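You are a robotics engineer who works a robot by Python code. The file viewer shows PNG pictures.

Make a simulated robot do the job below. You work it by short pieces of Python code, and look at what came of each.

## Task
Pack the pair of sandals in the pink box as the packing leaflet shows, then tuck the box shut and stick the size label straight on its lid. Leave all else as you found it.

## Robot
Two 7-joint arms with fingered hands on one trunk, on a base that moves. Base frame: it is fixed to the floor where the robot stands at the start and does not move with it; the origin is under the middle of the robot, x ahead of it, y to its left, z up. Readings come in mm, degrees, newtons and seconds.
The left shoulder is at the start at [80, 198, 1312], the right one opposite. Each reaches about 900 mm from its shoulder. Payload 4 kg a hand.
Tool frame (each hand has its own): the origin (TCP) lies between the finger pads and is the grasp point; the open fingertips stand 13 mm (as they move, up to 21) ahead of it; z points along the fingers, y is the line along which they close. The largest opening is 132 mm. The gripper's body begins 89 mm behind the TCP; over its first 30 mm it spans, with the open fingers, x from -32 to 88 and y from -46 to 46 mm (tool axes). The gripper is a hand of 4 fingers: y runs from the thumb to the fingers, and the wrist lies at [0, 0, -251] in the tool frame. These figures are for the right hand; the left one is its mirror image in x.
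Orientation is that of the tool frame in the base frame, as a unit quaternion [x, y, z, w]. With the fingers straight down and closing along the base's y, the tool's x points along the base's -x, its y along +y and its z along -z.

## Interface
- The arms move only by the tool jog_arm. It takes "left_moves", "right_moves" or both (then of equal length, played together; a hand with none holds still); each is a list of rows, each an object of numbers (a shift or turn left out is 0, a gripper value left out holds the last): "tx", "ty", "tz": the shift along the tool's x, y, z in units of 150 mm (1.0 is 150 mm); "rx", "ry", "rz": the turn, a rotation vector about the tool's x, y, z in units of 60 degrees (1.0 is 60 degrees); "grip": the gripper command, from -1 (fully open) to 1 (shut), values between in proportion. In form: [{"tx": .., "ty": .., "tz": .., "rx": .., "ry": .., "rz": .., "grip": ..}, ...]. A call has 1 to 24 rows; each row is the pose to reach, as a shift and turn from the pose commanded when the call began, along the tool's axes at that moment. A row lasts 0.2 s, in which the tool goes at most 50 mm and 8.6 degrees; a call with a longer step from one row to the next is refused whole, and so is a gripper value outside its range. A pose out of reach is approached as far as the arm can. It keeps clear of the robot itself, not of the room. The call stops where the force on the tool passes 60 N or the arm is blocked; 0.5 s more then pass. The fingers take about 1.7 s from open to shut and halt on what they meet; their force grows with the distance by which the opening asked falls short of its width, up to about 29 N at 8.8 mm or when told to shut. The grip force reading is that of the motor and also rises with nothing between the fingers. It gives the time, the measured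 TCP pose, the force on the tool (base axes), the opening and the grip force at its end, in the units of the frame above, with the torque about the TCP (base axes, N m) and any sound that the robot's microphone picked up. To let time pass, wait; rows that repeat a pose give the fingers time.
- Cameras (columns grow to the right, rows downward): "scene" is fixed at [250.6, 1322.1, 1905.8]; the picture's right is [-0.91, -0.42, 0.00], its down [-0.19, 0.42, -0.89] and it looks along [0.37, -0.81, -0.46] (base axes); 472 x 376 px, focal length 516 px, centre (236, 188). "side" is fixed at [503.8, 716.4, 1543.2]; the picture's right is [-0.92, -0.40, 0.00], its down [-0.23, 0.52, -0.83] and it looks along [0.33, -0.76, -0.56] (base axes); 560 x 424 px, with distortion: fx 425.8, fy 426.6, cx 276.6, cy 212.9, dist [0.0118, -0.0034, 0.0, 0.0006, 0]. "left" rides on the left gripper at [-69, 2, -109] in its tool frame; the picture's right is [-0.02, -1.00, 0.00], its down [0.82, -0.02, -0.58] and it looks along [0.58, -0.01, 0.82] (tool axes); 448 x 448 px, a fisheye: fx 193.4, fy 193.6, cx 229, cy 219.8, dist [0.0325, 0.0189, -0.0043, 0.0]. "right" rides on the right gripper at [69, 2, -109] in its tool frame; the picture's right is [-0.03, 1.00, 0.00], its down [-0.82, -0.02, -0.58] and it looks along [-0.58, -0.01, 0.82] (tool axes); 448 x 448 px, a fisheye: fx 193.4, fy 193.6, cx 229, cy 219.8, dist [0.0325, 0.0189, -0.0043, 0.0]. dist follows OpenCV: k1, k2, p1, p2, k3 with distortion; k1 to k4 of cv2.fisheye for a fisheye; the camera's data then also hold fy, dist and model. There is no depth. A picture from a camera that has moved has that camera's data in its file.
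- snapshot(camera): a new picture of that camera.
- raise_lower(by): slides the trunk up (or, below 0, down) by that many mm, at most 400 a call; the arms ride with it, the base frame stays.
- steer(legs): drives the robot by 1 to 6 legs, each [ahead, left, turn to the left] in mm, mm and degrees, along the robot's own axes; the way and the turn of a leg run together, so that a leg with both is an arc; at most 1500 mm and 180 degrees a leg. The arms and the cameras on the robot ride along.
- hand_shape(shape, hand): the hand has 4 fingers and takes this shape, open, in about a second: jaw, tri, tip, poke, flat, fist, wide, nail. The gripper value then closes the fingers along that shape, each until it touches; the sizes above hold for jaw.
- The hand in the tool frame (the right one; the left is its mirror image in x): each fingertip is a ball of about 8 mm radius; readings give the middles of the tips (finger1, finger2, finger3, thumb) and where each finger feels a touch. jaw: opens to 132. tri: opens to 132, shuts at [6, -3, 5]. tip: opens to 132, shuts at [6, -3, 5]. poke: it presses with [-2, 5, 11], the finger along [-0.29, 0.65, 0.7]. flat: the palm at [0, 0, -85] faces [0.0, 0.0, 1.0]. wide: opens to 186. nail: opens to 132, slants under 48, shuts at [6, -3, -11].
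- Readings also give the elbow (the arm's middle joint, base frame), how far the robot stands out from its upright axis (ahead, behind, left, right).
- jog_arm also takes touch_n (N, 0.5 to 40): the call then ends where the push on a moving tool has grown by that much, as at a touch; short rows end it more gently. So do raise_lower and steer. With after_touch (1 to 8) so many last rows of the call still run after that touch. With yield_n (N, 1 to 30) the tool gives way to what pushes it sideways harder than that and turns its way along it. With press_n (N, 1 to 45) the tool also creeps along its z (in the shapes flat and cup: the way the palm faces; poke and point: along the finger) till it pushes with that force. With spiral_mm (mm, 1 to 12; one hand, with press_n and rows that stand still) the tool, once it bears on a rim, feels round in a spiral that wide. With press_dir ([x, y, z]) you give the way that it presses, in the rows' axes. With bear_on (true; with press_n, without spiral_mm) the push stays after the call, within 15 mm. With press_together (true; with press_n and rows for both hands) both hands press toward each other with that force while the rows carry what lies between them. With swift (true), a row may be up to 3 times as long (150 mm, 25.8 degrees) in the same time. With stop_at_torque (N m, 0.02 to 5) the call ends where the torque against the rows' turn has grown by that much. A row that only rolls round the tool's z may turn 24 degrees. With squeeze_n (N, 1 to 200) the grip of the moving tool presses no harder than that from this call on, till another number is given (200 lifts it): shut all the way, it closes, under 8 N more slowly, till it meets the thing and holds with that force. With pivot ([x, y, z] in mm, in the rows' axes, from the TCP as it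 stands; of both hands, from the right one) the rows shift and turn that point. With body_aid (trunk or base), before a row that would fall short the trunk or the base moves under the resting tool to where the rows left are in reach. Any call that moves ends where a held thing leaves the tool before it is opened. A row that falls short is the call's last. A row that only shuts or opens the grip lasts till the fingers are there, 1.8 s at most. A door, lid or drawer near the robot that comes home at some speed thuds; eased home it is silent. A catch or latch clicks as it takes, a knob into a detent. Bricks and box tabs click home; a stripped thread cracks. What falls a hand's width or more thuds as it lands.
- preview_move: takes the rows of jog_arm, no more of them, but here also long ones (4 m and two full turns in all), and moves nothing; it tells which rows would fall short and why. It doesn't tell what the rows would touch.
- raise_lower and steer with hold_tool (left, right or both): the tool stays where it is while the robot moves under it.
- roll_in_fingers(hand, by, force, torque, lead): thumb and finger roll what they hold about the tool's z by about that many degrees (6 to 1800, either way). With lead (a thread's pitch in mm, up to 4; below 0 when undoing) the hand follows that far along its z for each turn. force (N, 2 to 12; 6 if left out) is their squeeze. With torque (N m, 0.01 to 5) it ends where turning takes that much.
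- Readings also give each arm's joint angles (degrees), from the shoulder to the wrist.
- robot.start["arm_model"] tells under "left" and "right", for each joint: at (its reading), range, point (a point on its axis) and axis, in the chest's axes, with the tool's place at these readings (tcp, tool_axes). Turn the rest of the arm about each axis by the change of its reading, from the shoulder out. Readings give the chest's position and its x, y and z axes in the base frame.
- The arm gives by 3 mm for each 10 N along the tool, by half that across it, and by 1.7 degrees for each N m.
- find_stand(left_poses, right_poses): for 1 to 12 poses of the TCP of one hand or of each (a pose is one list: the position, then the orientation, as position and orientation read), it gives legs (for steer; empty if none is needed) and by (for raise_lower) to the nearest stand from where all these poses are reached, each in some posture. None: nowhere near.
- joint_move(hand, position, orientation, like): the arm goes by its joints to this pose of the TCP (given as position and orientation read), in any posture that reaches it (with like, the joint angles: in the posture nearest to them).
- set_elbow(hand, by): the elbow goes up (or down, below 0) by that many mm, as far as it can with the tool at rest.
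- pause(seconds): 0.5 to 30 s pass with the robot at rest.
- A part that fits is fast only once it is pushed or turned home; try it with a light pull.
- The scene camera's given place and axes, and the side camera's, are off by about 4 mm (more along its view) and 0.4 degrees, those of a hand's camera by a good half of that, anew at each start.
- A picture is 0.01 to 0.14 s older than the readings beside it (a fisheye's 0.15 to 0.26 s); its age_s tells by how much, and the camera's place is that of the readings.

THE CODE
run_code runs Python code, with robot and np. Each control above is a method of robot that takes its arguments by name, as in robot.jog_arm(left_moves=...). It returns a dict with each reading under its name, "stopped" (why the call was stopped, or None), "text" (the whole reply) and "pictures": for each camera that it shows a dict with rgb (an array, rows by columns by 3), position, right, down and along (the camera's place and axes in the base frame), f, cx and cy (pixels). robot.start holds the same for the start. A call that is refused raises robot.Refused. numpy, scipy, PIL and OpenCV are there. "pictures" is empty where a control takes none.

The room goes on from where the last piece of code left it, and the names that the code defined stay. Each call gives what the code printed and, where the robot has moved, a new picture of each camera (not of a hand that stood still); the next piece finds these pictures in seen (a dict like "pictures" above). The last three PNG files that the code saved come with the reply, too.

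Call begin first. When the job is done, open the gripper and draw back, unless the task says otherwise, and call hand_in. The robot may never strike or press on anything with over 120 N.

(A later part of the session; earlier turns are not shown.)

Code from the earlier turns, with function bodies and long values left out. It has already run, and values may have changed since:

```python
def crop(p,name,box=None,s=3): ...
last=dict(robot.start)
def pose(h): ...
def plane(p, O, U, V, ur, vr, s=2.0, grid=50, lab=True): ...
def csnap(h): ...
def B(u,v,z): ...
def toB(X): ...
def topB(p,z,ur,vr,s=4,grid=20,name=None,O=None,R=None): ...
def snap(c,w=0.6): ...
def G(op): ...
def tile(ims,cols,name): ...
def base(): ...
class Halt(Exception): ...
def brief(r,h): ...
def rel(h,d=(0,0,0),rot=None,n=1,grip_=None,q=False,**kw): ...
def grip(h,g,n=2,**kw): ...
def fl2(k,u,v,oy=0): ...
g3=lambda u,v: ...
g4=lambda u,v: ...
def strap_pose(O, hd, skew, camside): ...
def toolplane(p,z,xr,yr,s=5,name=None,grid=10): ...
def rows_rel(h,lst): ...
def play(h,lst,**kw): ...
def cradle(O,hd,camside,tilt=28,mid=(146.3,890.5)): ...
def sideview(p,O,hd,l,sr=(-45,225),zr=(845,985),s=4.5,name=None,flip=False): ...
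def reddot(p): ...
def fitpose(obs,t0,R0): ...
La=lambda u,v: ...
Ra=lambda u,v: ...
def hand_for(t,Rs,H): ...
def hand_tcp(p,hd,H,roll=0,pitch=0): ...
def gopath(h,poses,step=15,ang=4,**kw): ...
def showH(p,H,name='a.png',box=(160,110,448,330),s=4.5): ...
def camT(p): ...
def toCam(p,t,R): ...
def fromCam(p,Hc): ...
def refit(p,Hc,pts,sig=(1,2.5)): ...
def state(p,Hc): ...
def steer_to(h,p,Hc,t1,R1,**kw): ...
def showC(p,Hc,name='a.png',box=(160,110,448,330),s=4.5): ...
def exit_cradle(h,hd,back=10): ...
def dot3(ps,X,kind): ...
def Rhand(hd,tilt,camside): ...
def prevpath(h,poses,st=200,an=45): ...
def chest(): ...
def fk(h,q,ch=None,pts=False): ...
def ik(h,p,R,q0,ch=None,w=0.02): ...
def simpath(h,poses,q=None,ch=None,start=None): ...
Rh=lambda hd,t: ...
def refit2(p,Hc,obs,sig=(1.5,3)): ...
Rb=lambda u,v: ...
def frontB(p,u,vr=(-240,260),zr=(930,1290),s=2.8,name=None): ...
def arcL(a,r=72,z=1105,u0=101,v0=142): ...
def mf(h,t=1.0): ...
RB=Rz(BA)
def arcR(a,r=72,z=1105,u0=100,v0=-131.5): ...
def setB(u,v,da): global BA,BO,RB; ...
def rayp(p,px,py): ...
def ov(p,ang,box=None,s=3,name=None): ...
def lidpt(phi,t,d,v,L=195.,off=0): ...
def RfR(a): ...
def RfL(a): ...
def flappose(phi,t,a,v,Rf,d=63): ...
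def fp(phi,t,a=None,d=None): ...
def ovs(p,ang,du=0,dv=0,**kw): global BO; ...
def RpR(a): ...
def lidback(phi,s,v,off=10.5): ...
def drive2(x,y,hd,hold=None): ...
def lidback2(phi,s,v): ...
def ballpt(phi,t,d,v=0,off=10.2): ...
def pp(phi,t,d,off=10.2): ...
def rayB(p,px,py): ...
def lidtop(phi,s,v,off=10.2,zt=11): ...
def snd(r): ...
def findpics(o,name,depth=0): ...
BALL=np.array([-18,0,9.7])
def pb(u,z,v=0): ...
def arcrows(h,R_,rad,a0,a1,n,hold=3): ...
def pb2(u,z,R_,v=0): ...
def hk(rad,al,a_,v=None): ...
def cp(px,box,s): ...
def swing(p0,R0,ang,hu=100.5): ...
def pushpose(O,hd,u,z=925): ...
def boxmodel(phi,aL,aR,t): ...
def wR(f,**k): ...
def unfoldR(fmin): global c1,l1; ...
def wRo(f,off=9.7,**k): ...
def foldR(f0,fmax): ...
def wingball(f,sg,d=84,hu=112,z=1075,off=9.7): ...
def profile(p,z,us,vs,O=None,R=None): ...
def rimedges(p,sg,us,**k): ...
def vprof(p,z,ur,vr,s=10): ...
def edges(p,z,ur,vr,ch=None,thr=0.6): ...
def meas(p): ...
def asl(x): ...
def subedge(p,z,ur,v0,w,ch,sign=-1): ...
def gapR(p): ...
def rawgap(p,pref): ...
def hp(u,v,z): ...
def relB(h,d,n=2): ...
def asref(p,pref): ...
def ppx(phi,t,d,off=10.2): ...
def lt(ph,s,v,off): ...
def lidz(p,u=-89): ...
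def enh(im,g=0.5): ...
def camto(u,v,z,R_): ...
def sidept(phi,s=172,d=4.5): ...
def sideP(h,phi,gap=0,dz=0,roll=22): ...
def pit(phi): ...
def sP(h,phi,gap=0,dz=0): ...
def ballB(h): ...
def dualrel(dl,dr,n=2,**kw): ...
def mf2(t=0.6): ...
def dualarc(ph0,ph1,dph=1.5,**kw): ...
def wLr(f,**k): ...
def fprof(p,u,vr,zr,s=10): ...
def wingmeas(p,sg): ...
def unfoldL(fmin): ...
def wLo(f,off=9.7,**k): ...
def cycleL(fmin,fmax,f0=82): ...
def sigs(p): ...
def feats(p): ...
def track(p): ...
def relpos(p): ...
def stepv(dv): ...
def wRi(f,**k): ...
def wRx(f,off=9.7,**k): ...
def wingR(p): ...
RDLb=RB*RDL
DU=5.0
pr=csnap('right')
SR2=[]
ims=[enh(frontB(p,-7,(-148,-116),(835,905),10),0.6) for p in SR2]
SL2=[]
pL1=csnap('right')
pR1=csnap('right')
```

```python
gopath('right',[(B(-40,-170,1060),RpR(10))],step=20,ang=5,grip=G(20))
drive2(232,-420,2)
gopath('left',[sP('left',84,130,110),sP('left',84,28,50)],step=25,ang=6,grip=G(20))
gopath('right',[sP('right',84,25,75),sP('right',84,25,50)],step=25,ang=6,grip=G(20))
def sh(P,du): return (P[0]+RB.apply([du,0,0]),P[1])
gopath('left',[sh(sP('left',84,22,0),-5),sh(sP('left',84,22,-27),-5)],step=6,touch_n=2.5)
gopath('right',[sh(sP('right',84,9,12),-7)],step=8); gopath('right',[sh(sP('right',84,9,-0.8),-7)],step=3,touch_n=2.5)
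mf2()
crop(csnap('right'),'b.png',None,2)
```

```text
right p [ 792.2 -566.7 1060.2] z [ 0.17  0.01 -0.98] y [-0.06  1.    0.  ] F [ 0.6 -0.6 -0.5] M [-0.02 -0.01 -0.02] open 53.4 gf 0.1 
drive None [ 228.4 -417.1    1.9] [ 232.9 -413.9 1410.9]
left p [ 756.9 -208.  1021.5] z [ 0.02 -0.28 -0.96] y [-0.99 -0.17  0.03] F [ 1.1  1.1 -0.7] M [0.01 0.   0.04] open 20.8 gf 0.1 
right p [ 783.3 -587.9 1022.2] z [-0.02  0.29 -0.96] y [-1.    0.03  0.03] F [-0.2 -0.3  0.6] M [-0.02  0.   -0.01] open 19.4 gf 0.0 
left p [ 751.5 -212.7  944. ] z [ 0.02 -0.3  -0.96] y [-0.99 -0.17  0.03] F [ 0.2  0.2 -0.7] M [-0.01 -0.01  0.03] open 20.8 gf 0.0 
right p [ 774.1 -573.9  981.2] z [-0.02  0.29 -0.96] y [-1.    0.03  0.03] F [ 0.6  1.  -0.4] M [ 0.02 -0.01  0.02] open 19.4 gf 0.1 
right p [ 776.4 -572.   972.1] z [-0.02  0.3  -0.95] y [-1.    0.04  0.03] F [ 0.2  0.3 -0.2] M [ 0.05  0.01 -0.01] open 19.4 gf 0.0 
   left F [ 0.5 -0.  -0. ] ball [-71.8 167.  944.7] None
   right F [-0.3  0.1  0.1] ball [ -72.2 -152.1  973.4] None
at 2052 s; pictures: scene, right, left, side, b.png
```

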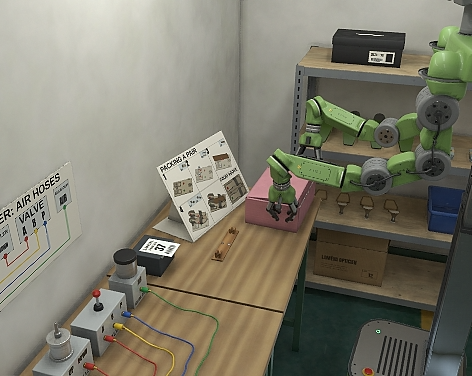

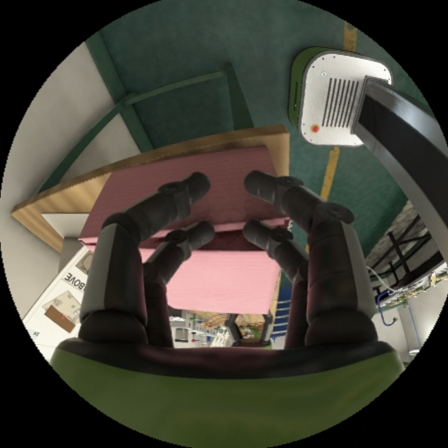

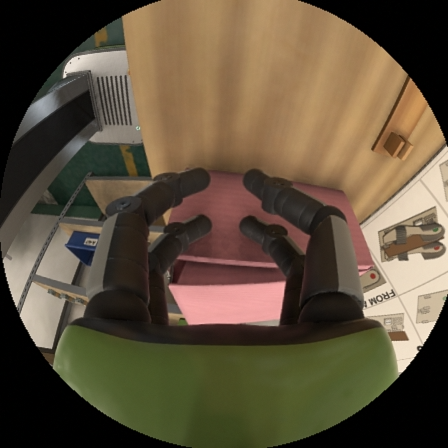

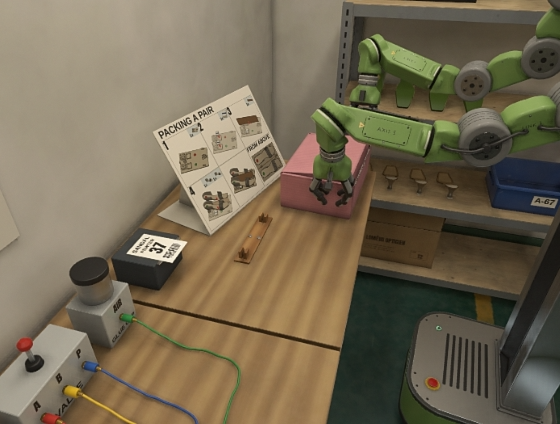

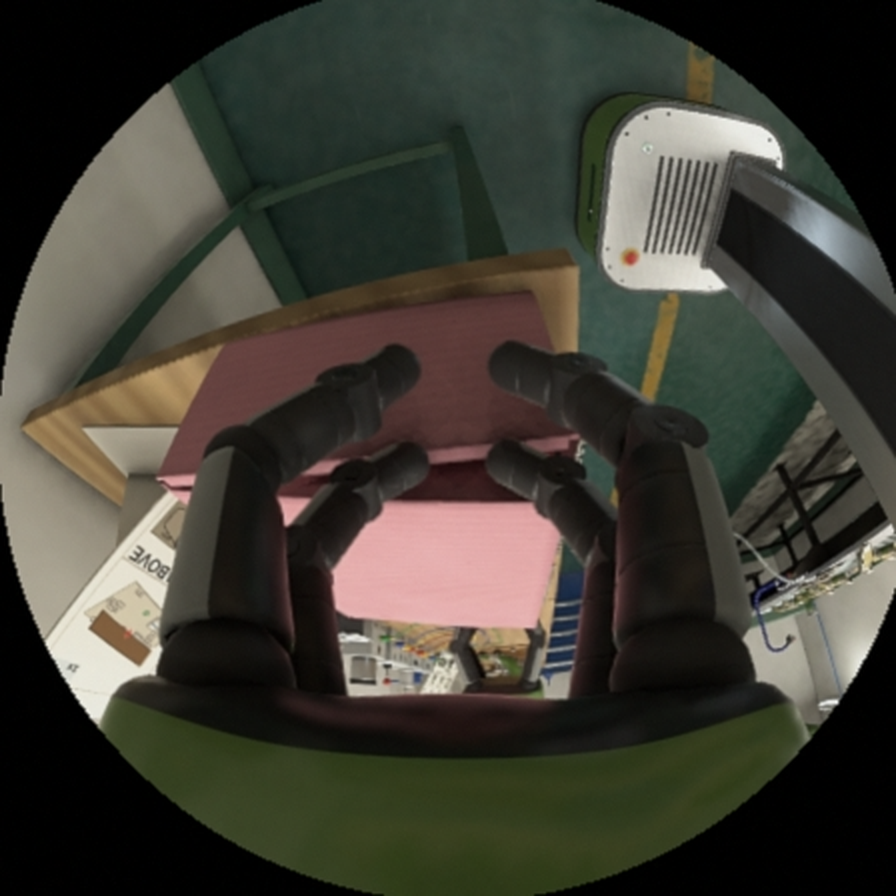

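```python
import inspect
print(base(), ballB('left'), ballB('right'))
ps={c:snap(c) for c in ['side','left','right']}
from PIL import Image
for c in ps:
    Image.fromarray(ps[c]['rgb']).resize((ps[c]['rgb'].shape[1]*2,ps[c]['rgb'].shape[0]*2),Image.BICUBIC).save(f'{c}_now.png')
```

```text
[ 228.5 -417.1    1.9] [-71.9 167.  944.8] [ -72.2 -152.   973.5]
at 2054 s; pictures: scene, side, side_now.png, left_now.png, right_now.png
```

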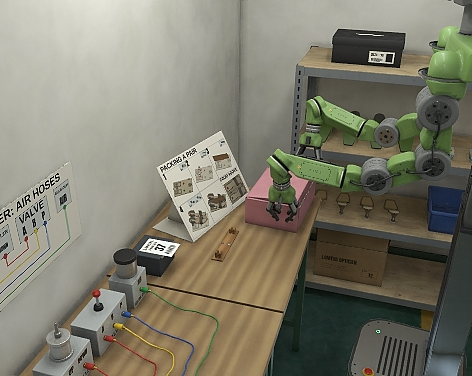

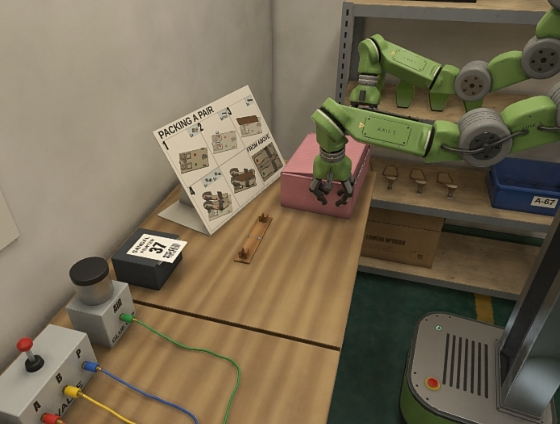

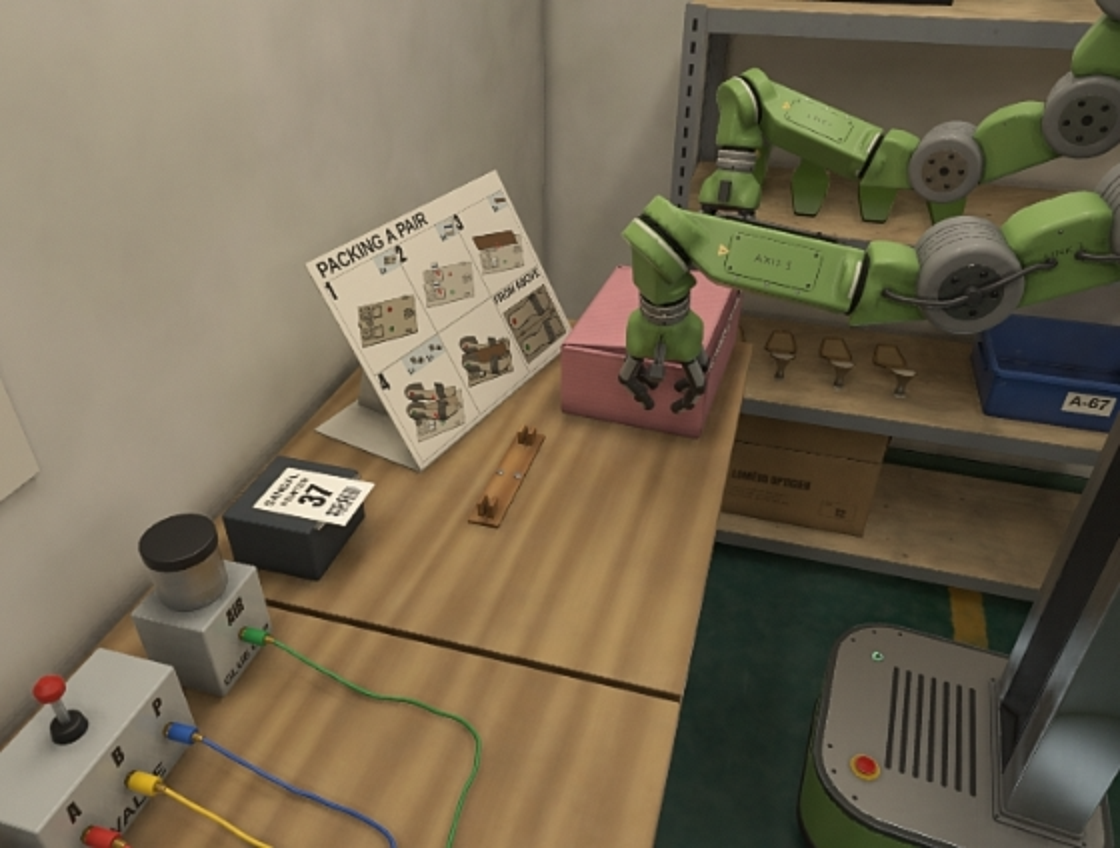

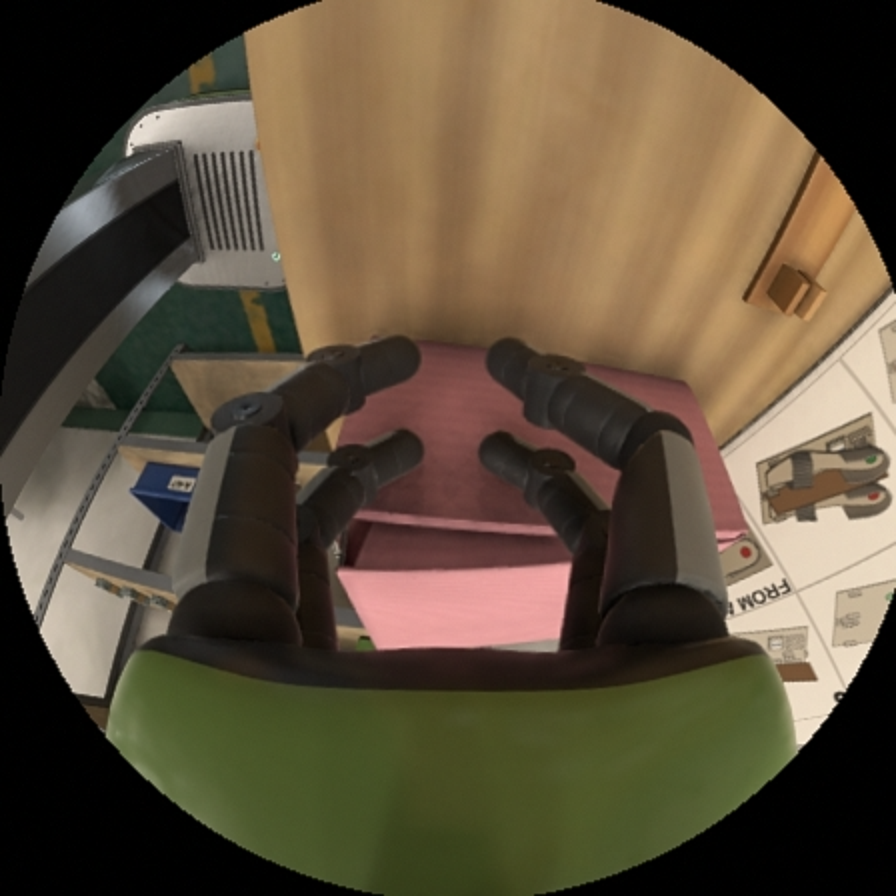

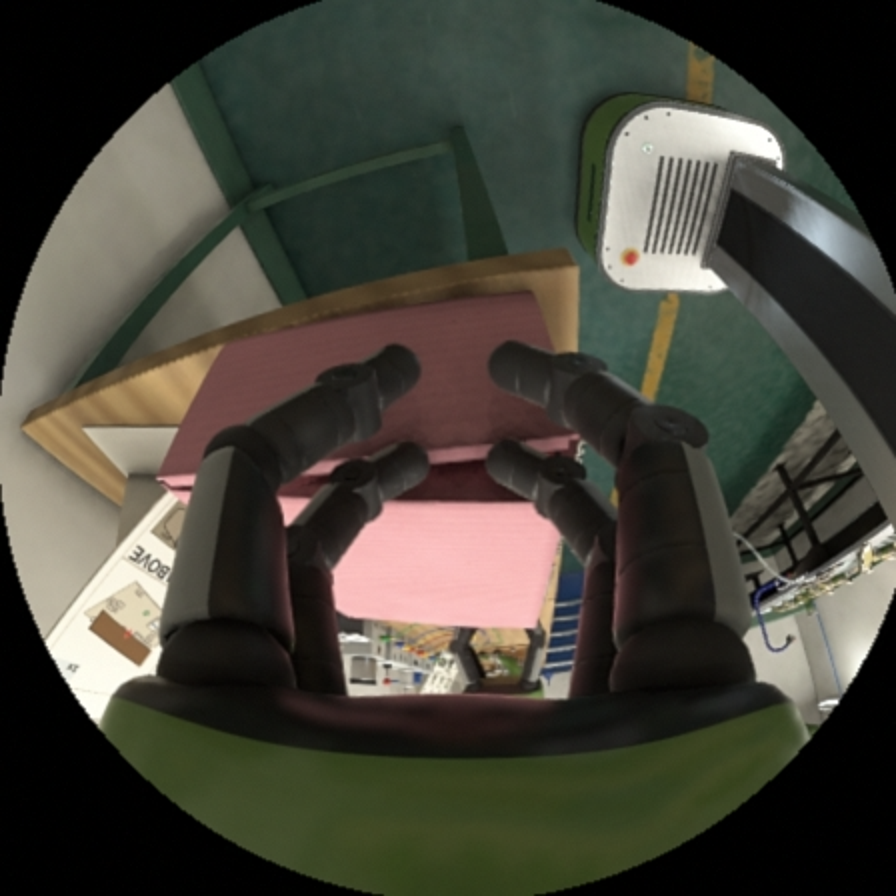

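```python
dualrel([0,-6,0],[0,2,-2]); r=mf2()
for i in range(4):
    dualrel([0,-1.3,0],[0,1.3,0]); r=mf2()
```

```text
left F [ 0.1 -0.1  0. ] ball [-71.5 160.8 942.8] None
   right F [-0.1  0.1  0.2] ball [ -73.6 -150.7  970.3] None
   left F [ 0.1  0.4 -0. ] ball [-71.4 159.7 943.1] None
   right F [-0.3 -0.3  0.2] ball [ -74.4 -149.1  969.7] None
   left F [ 0.2 -0.1  0.1] ball [-70.8 158.8 944.1] None
   right F [ 0.8  0.4 -0. ] ball [ -73.5 -148.6  969.7] None
   left F [-0.1 -0.   0.1] ball [-72.1 157.1 943.5] None
   right F [-0.1 -0.2  0.4] ball [ -72.4 -147.   971.5] [None, [-18.1, 17.3, 13.6], None, None]
   left F [-0.2 -0.1 -0.1] ball [-71.7 155.7 944.1] None
   right F [ 0.  -1.1  2.1] ball [ -72.5 -145.8  970.4] [None, [-15.9, 17.2, 13.4], None, None]
at 2061 s; pictures: scene, right, left, side
```

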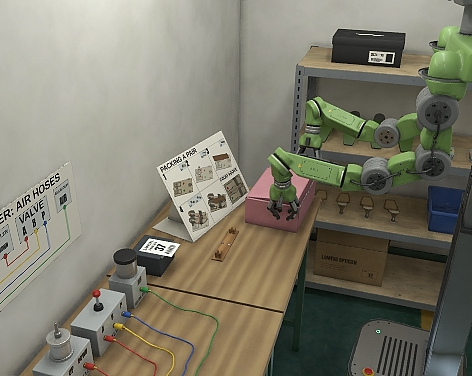

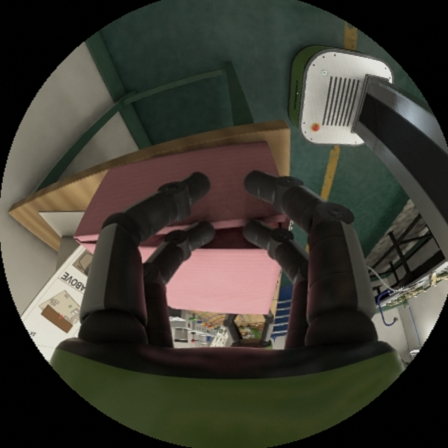

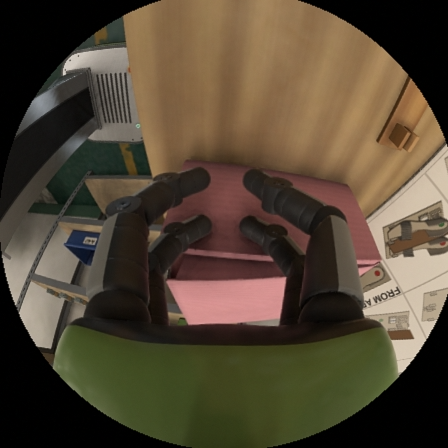

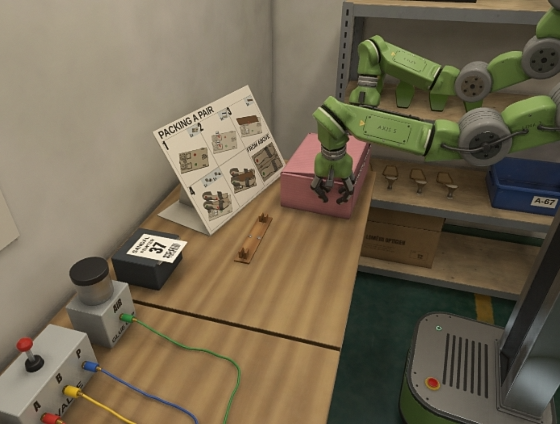

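```python
dualrel([0,0,0],[0,0,1.6]); r=mf2()
for i in range(2):
    dualrel([0,-0.6,0],[0,1.2,0]); r=mf2()
```

```text
left F [-0.1  0.3  0.4] ball [-71.8 155.8 944.1] None
   right F [-0.2  0.3 -0.1] ball [ -73.8 -145.5  971.5] None
   left F [-0.2 -0.  -0.1] ball [-71.6 155.4 944.3] None
   right F [-0.2 -0.3  0. ] ball [ -73.2 -144.   972.4] None
   left F [0.1 0.4 0.2] ball [-71.6 155.4 944.4] [None, [25.4, 17.9, 7.4], None, None]
   right F [ 0.2 -1.1 -0.6] ball [ -71.  -143.9  972.3] [None, [-24.8, 17.9, 7.1], None, None]
at 2065 s; pictures: scene, side
```

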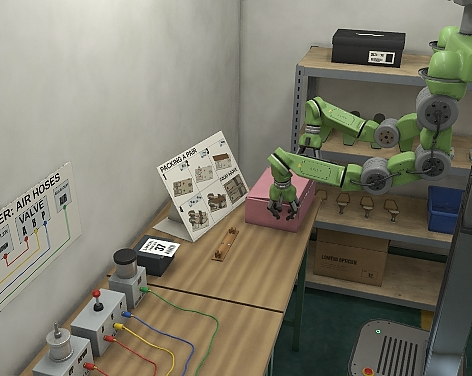

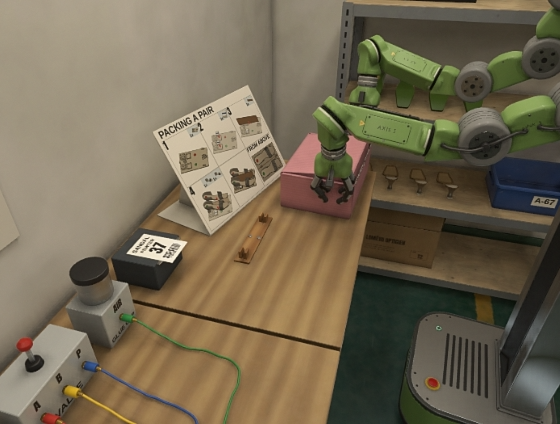

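```python
for i in range(6):
    dualrel([0,-1.0,0],[0,1.0,0]); r=mf2()
    Fr=RB.inv().apply(r['right_mean force'])
    if Fr[1]<-7: break
p=snap('right'); crop(p,'a.png',(130,150,330,300),5)
```

```text
left F [ 0.1  1.9 -0.6] ball [-72.1 155.1 944.4] [None, [26.0, 17.4, 8.5], None, None]
   right F [ 0.3 -2.7  0.3] ball [ -72.1 -144.8  971.7] [None, [-25.1, 19.6, 7.7], None, None]
   left F [-0.6  4.7  0.2] ball [-70.2 153.9 942.4] [None, [24.5, 17.8, 12.7], None, None]
   right F [ 0.7 -4.6 -0.2] ball [ -72.3 -144.6  971.8] [None, [-23.6, 17.0, 10.6], None, None]
   left F [-0.6  7.7 -1. ] ball [-72.9 153.7 944.1] [None, [22.8, 16.2, 12.1], None, None]
   right F [ 0.3 -7.4  0.6] ball [ -72.  -144.5  971.6] [None, [-23.7, 17.0, 12.6], None, None]
at 2070 s; pictures: scene, side, a.png
```

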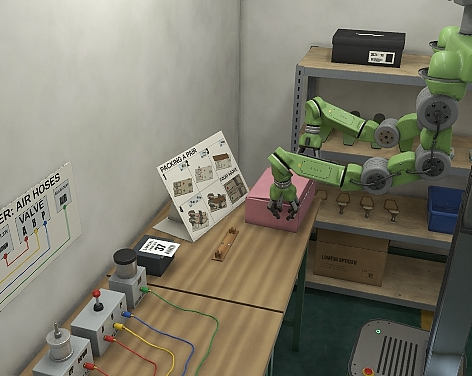

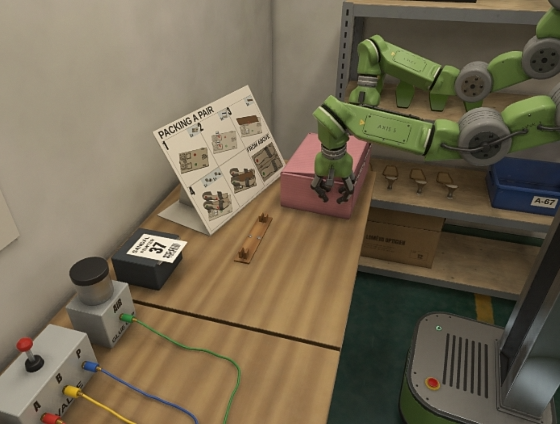

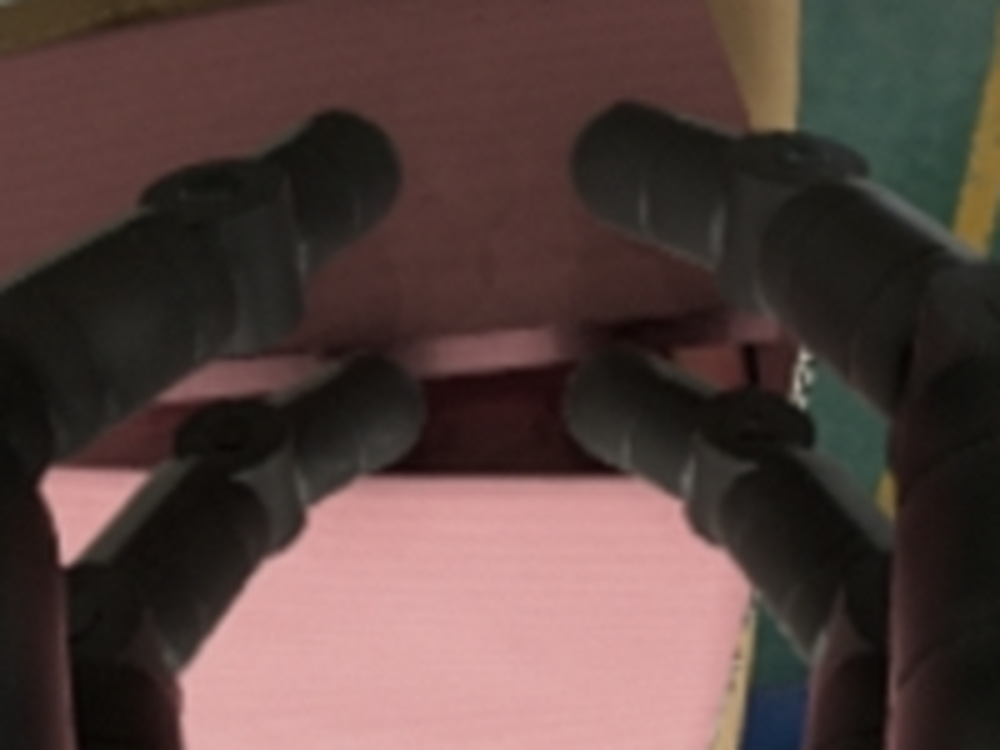

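```python
dualrel([0,2,0],[0,-2,0]); dualrel([0,3,0],[0,-3,0]); r=mf2()
dualrel([0,15,0],[0,-15,0],n=3)
dualrel([0,10,90],[0,-10,70],n=8)
print(toB(pose('left')[0]),toB(pose('right')[0]))
print(DU)
for ph in (80,84,90): print(toB(lt(ph,97,20,4.5)[0]))
print(pose('left')[1].as_matrix().round(2), RDLb.as_matrix().round(2), (pose('left')[1].inv()*RDLb).magnitude()*57.3)
```

```text
left F [-0.2  0.1  0. ] ball [-73.5 155.9 943.7] None
   right F [ 0.1 -0.4 -0. ] ball [ -75.6 -143.4  970.4] None
[ -55.15  202.06 1033.1 ] [ -57.24 -190.55 1039.5 ]
5.0
[ 27.76  20.   993.28]
[ 26.5   20.   986.61]
[ 25.5  20.  976.5]
[[ 0.17 -0.99  0.02]
 [-0.94 -0.17 -0.29]
 [ 0.29  0.03 -0.96]] [[ 1.    0.07  0.  ]
 [ 0.07 -1.    0.  ]
 [ 0.    0.   -1.  ]] 85.49084783115158
at 2076 s; pictures: scene, right, left, side
```

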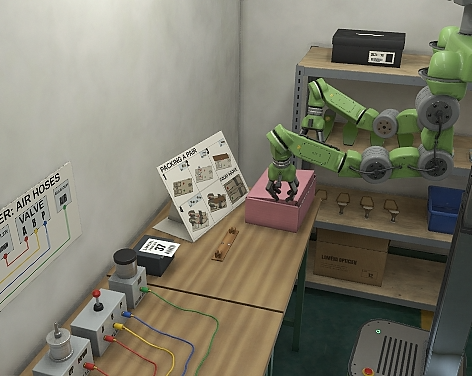

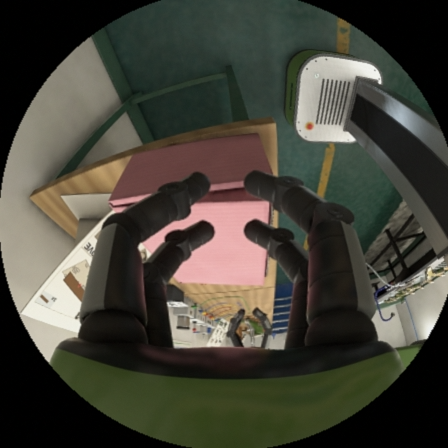

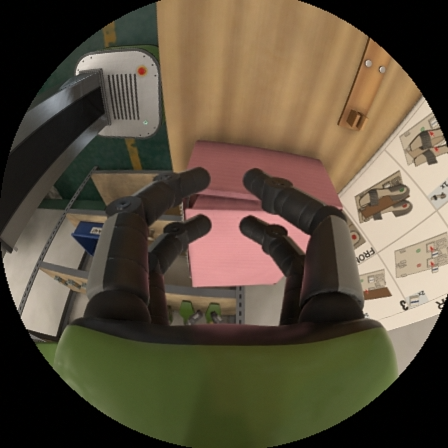

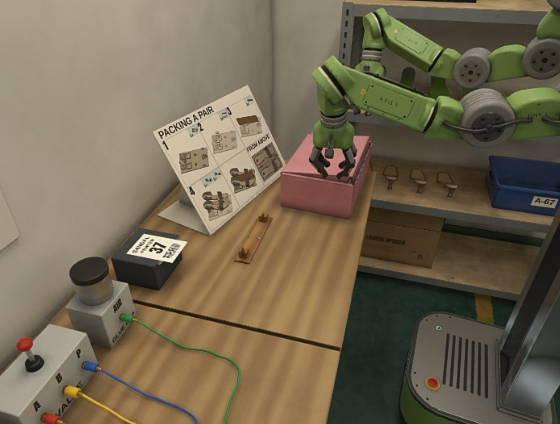

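```python
P0=lt(84,97,20,4.5)
try:
    gopath('left',[(B(-10,120,1045),RDLb),(P0[0]+[0,0,25],RDLb)],step=20,ang=6,grip=G(70))
    gopath('left',[(P0[0]+[0,0,5],RDLb)],step=8,touch_n=4)
except Halt as e: print('halt',e)
print(toB(pose('left')[0])); r=mf('left',.6)
for ph in (84,85,86,87):
    try:
        gopath('left',[lt(ph,97,20,4.5)],step=2,touch_n=6)
    except Halt as e:
        print('halt',e); print(toB(pose('left')[0])); break
    print(ph,toB(pose('left')[0])); r=mf('left',.6)
    if r['left_mean force'][2]>6: break
```

```text
left p [ 845.3 -374.1 1010.8] z [-0.01  0.   -1.  ] y [ 0.07 -1.   -0.  ] F [-0.2 -0.4  0.2] M [0.   0.03 0.  ] open 69.8 gf 0.0 
left p [ 845.6 -374.3  993.4] z [ 0. -0. -1.] y [ 0.07 -1.    0.  ] F [-0.2  0.4 -0.2] M [0.   0.02 0.02] open 69.8 gf 0.0 
[ 26.72  19.61 993.4 ]
  mean [-0.06, 0.14, -0.24] M [-0.02, 0.04, 0.02] op 69.8 touch None
left p [ 845.5 -374.2  986.2] z [ 0. -0. -1.] y [ 0.07 -1.    0.  ] F [ 0.2 -0.4  2.2] M [-0.04 -0.01 -0.01] open 69.9 gf 0.0 
    touch [[-22.4, 45.1, 13.9], None, None, None]
84 [ 26.63  19.72 986.2 ]
  mean [0.51, -0.28, 2.02] M [-0.09, 0.04, 0.05] op 69.9 touch [[-22.7, 45.1, 14.0], None, None, None]
left p [ 846.1 -372.1  983.5] z [-0. -0. -1.] y [ 0.07 -1.   -0.  ] F [-0.2  0.   0.2] M [-0.04  0.02  0.04] open 69.9 gf 0.0 
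    touch [[-23.3, 45.4, 14.2], None, None, None]
85 [ 27.38  21.77 983.5 ]
  mean [0.22, -0.7, 0.69] M [-0.05, 0.0, -0.03] op 69.9 touch [[-22.1, 43.5, 15.2], None, None, None]
left p [ 845.1 -374.3  983.5] z [-0.01 -0.   -1.  ] y [ 0.07 -1.   -0.  ] F [0.5 1.  0.7] M [-0.03 -0.03  0.  ] open 69.5 gf 0.0 
    touch [[-22.8, 42.8, 14.1], None, None, None]
86 [ 26.23  19.64 983.5 ]
  mean [0.35, 0.26, 0.7] M [0.01, 0.02, 0.03] op 69.7 touch [[-22.9, 43.7, 13.8], None, None, None]
left p [ 842.3 -375.   982.6] z [-0.    0.01 -1.  ] y [ 0.07 -1.   -0.01] F [0.  0.8 1.6] M [-0.08  0.01  0.01] open 70.1 gf 0.1 
    touch [[-22.2, 44.8, 14.2], None, None, None]
87 [ 23.38  19.14 982.6 ]
  mean [-0.03, 0.04, 1.2] M [-0.06, 0.03, -0.02] op 70.1 touch [[-23.1, 44.0, 15.2], None, None, None]
at 2089 s; pictures: scene, left, side
```

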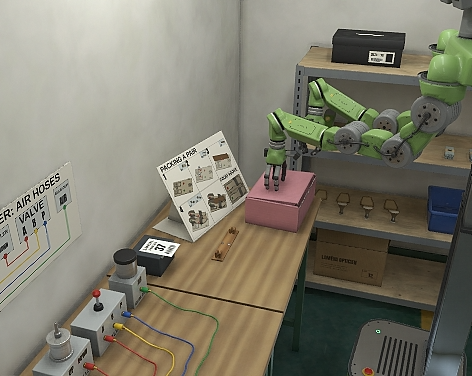

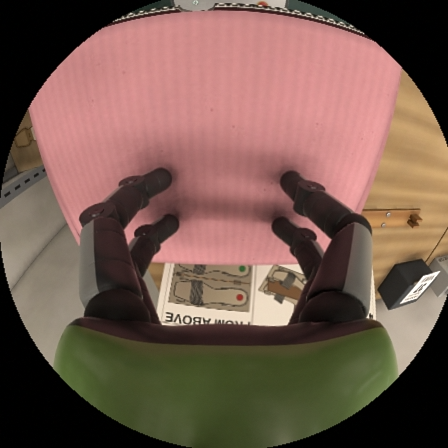

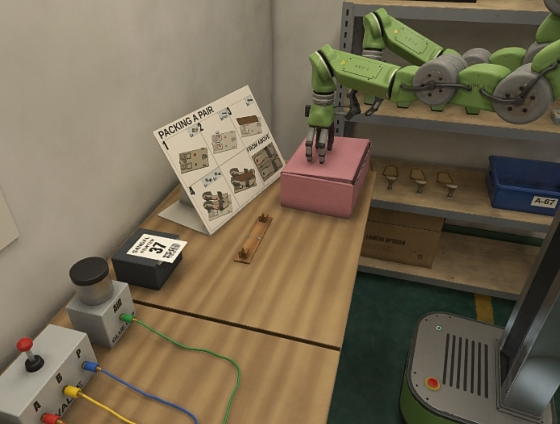

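```python
for ph in (88,89,90,91,92):
    try:
        r=gopath('left',[lt(ph,97,20,4.5)],step=2,touch_n=6)
    except Halt as e:
        print('halt',e); print(toB(pose('left')[0])); break
    snd(r)
    print(ph,toB(pose('left')[0])); r=mf('left',.6)
    if r['left_mean force'][2]>6: break
p=snap('side'); crop(p,'a.png',(260,110,400,230),7)
```

```text
left p [ 846.1 -372.8  979.1] z [ 0.   -0.01 -1.  ] y [ 0.07 -1.    0.01] F [ 0.  -0.2  1.4] M [-0.08  0.03 -0.02] open 70.0 gf 0.1 
    touch [[-23.2, 45.1, 15.8], None, None, None]
88 [ 27.33  21.07 979.1 ]
  mean [-0.08, -0.25, 1.2] M [0.04, 0.01, -0.01] op 69.7 touch [None, None, None, [-22.7, -46.4, 12.7]]
left p [ 844.3 -375.   978.5] z [ 0.01  0.01 -1.  ] y [ 0.07 -1.   -0.01] F [0.  0.5 0.3] M [-0.04  0.    0.01] open 69.8 gf 0.2 
    touch [[-23.1, 43.8, 13.8], None, None, None]
89 [ 25.38  19.   978.5 ]
  mean [0.12, 0.16, 0.36] M [-0.01, -0.02, 0.01] op 70.3 touch None
left p [ 844.5 -374.   977.6] z [ 0.   -0.01 -1.  ] y [ 0.07 -1.    0.01] F [-0.4  0.1  2. ] M [-0.03  0.04  0.01] open 70.2 gf 0.1 
    touch [[-23.4, 44.2, 14.2], None, [14.3, -44.1, 14.5], None]
90 [ 25.65  19.98 977.6 ]
  mean [-0.65, -0.8, 1.78] M [-0.04, 0.01, 0.01] op 70.2 touch [[-24.1, 45.2, 13.7], None, [13.9, -43.9, 14.5], None]
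left p [ 844.2 -372.7  974.8] z [ 0.  0. -1.] y [ 0.08 -1.    0.  ] F [ 1.2 -0.6  2.4] M [-0.15 -0.08  0.03] open 69.6 gf 0.1 
    touch [None, [21.4, 43.9, 14.3], None, None]
91 [ 25.44  21.3  974.8 ]
  mean [0.8, 0.13, 2.58] M [-0.09, -0.05, 0.04] op 70.1 touch [None, [23.1, 44.4, 13.8], None, None]
left p [ 842.9 -373.9  973.7] z [-0. -0. -1.] y [ 0.07 -1.   -0.  ] F [ 0.1 -0.1  4.6] M [-0.06 -0.09  0.02] open 70.1 gf 0.1 
    touch [None, [23.1, 43.8, 14.1], [22.8, -45.4, 13.9], None]
92 [ 24.06  20.2  973.7 ]
  mean [-0.45, 1.08, 3.95] M [0.0, -0.09, 0.06] op 69.8 touch [None, [22.7, 44.1, 14.2], [23.2, -45.0, 13.5], None]
at 2097 s; pictures: scene, left, side, a.png
```

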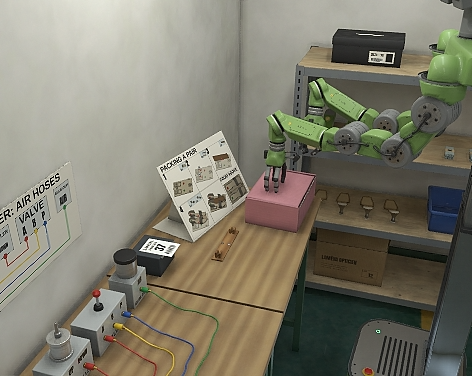

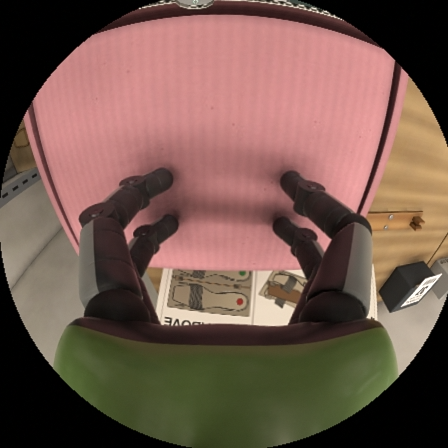

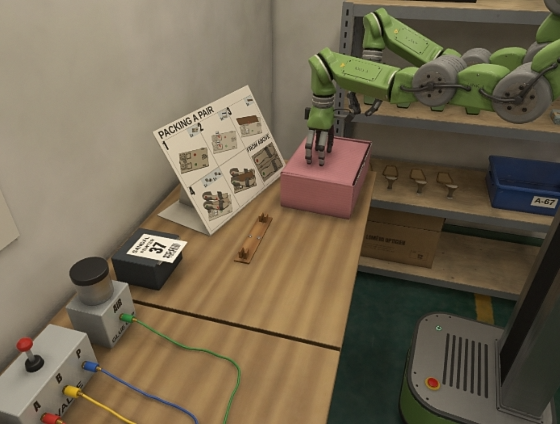

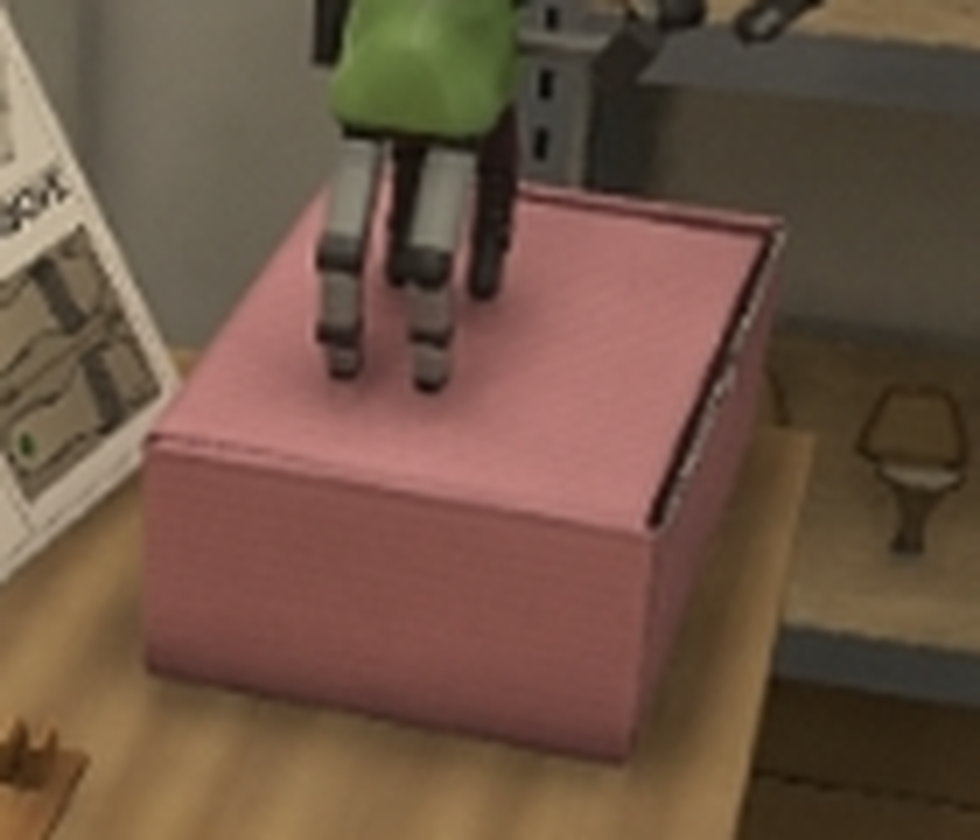

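```python
gopath('left',[(pose('left')[0]+[0,0,12],RDLb)],step=3)
gopath('left',[(B(40,0,1090),RDLb)],step=20)
robot.pause(seconds=1.5)
p=snap('side'); crop(p,'a.png',(260,110,400,230),7)
pl=snap('left'); topB(pl,961,(-140,140),(-180,180),2.8,20,'b.png')
```

```text
left p [ 845.1 -375.   984. ] z [-0.  0. -1.] y [ 0.07 -1.   -0.  ] F [0.6 0.5 0.2] M [-0.02  0.02  0.01] open 70.3 gf 0.0 
left p [ 859.7 -392.1 1089.9] z [ 0. -0. -1.] y [ 0.07 -1.    0.  ] F [ 0.   0.3 -0.2] M [ 0.02 -0.01 -0.02] open 70.3 gf 0.1
at 2103 s; pictures: scene, left, side, a.png, b.png
```

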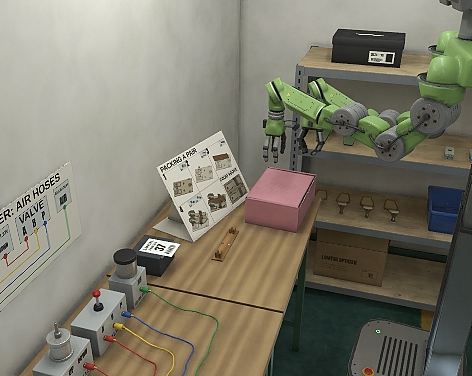

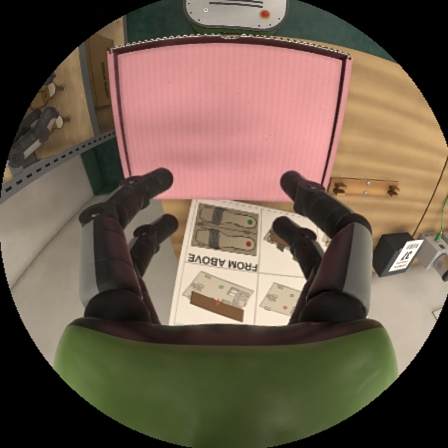

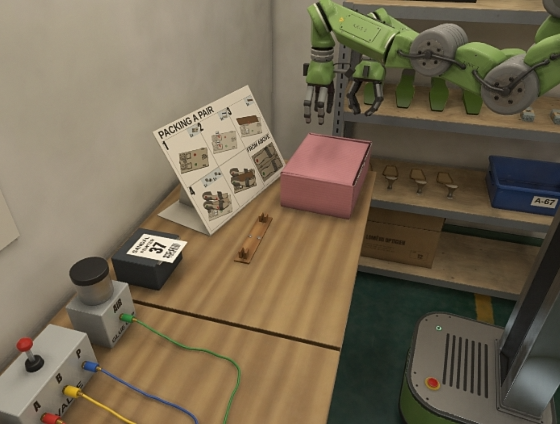

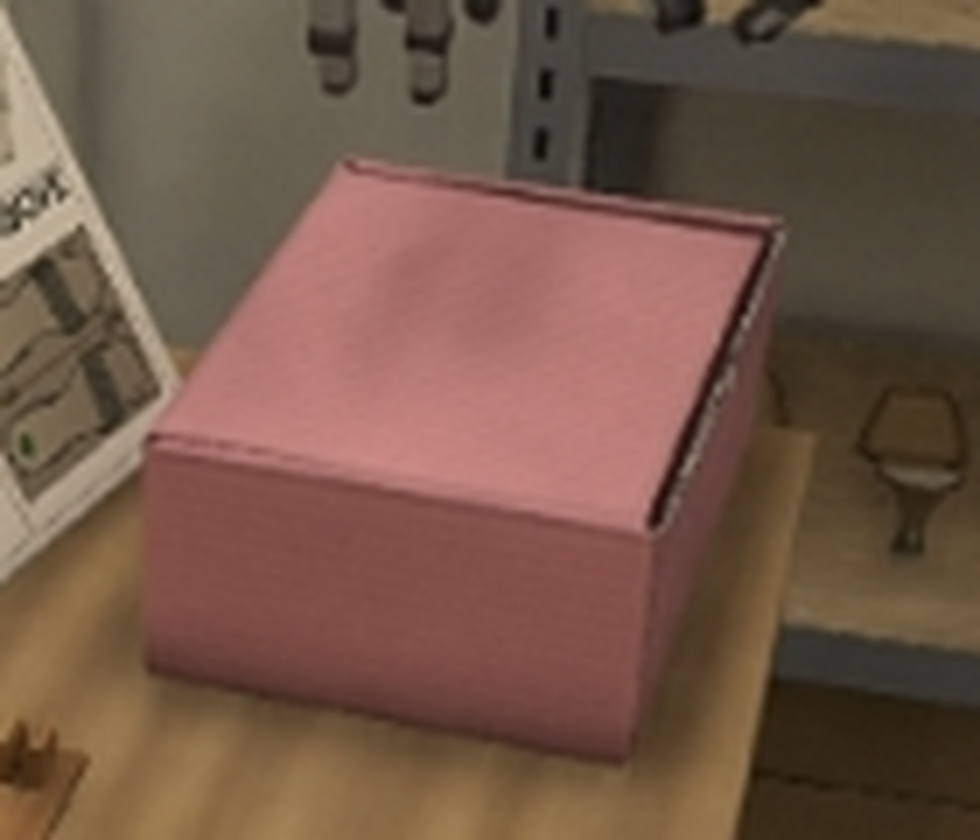

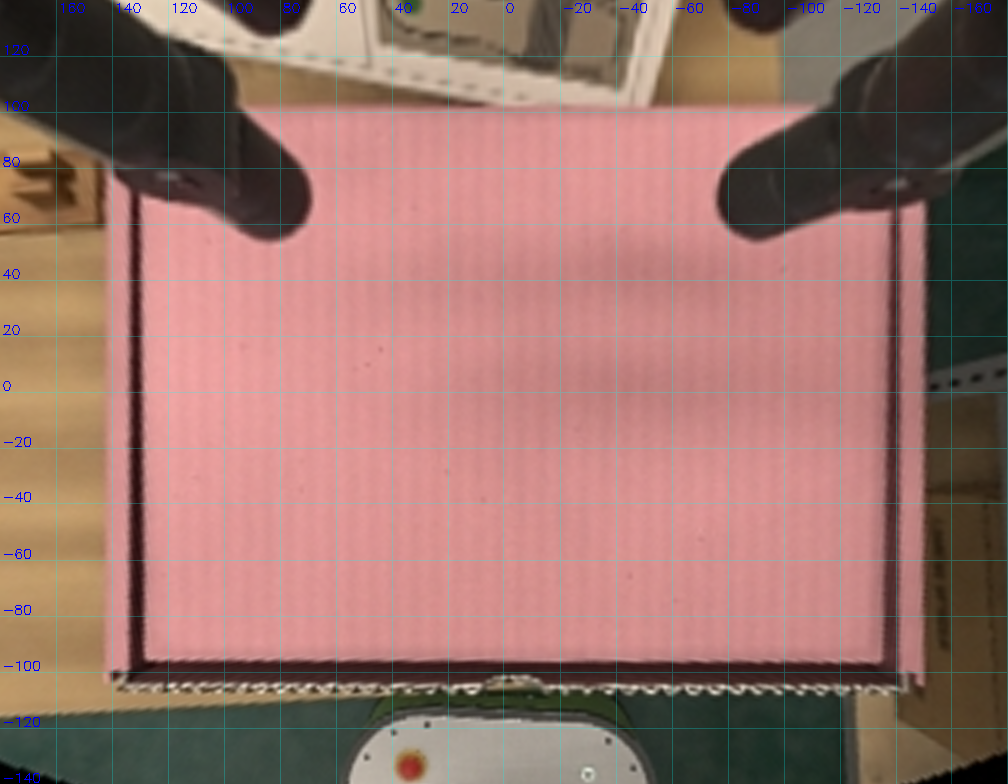

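```python
pr=snap('right')
im=plane(pr,B(0,-147.3,0),RB.apply([-1,0,0]),[0,0,-1],(-130,130),(-985,-835),4)
Image.fromarray(enh(im,0.7)).save('a.png')
print(BALL)
print(toB(pose('left')[0]),toB(pose('right')[0]))
```

```text
[-18.    0.    9.7]
[  39.64    0.76 1089.8 ] [ -56.5 -191.4 1039.1]
at 2104 s; pictures: scene, side, a.png
```

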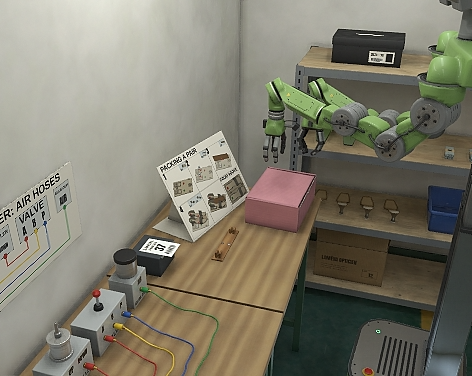

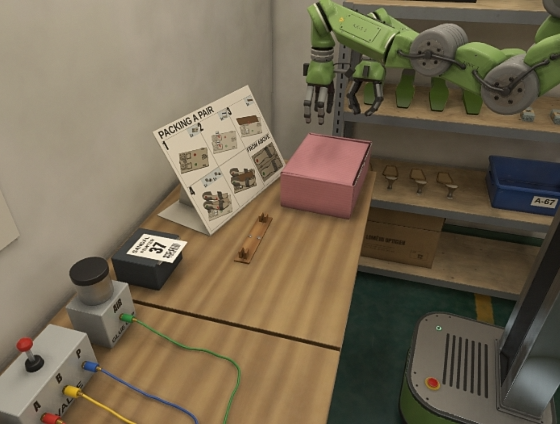

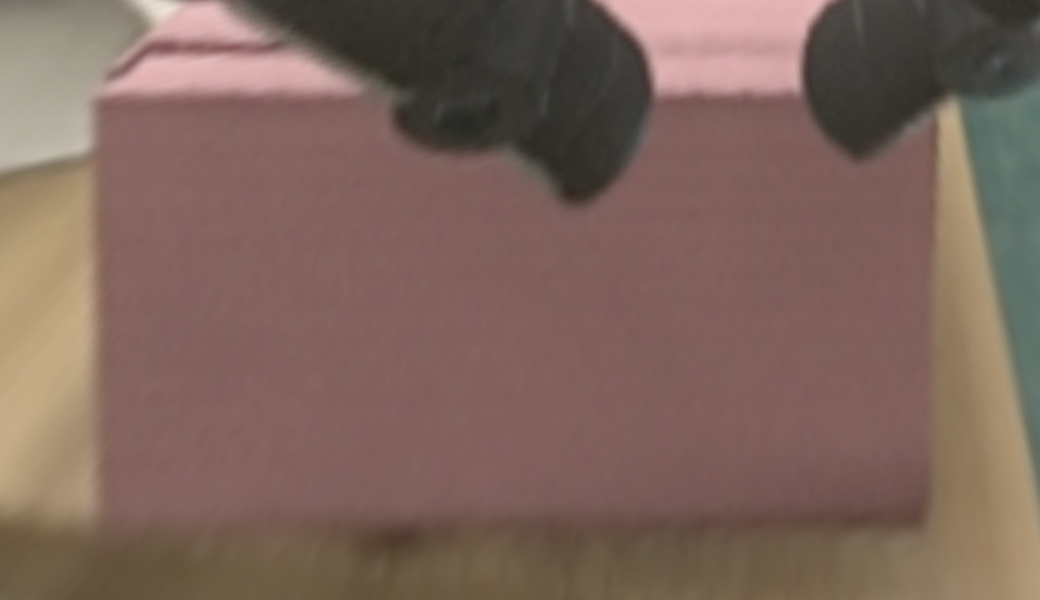

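```python
print(prevpath('left',[(B(140,5,1030),RDLb),(B(140,5,945),RDLb),(B(130,5,945),RDLb)]))
R42=RpR(42)
print(prevpath('right',[(B(-120,-170,1060),RpR(20)),pb2(-150,1020,R42,-60),pb2(-135,945,R42),pb2(-108,945,R42)]))
```

```text
[1, 2, 3] left hand would fall short: row 1, 2, 3 (row 1: the arm is stretched; short by 44.0 mm and 0.0 degrees; no clear posture reaches the last pose from here; it does with the base 100.0 mm ahead and 0.0 to the left and the trunk moved by -150.0; it does with the tool turned by [2.0, -30.0, 0.0] degrees about the base axes; with body_aid the robot looks for a place from which the rows are in reach)
None
[2, 3, 4, 5] every row is in reach
None
at 2104 s; pictures: scene, side
```

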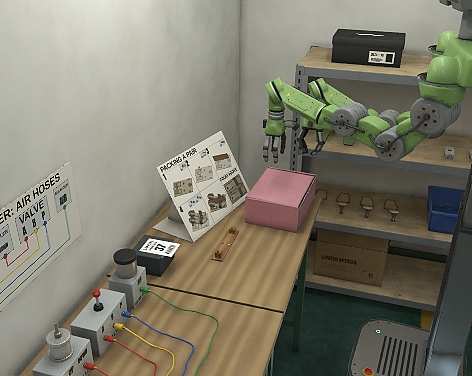

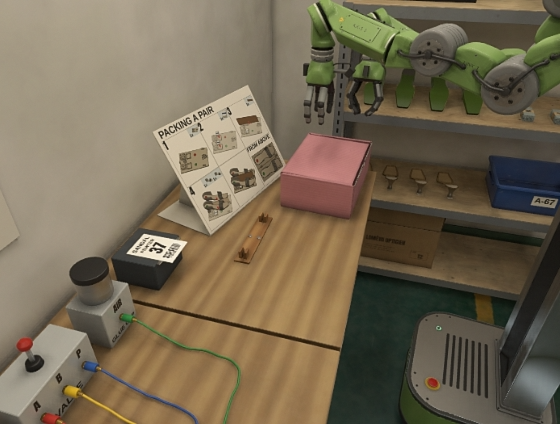

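```python
try:
    gopath('right',[(B(-110,-180,1070),RpR(20)),pb2(-150,1040,R42,-130)],step=20,ang=6,grip=G(56))
except Halt as e: print('halt',e)
drive2(256,-421,-12,hold='both')
print(toB(pose('left')[0]),toB(pose('right')[0]),last['right_elbow'],last['left_elbow'])
prevpath('left',[(B(140,5,1030),RDLb),(B(140,5,945),RDLb),(B(130,5,945),RDLb)])
prevpath('right',[pb2(-150,1000,R42,-40),pb2(-135,945,R42),pb2(-108,945,R42)])
```

```text
right p [ 660.5 -536.5 1034.9] z [ 0.66  0.04 -0.75] y [-0.07  1.   -0.01] F [-0.8 -0.1  0.3] M [ 0.01  0.   -0.03] open 55.7 gf 0.0 
drive None [ 258.6 -420.6  -12.3] [ 260.7 -418.9 1402.1]
[  38.33    0.65 1090.2 ] [-169.53 -129.06 1035.2 ] [241.0, -653.5, 1080.6] [570.7, -304.1, 1288.0]
[1, 2, 3] every row is in reach
[1, 2, 3] every row is in reach
at 2112 s; pictures: scene, right, side
```

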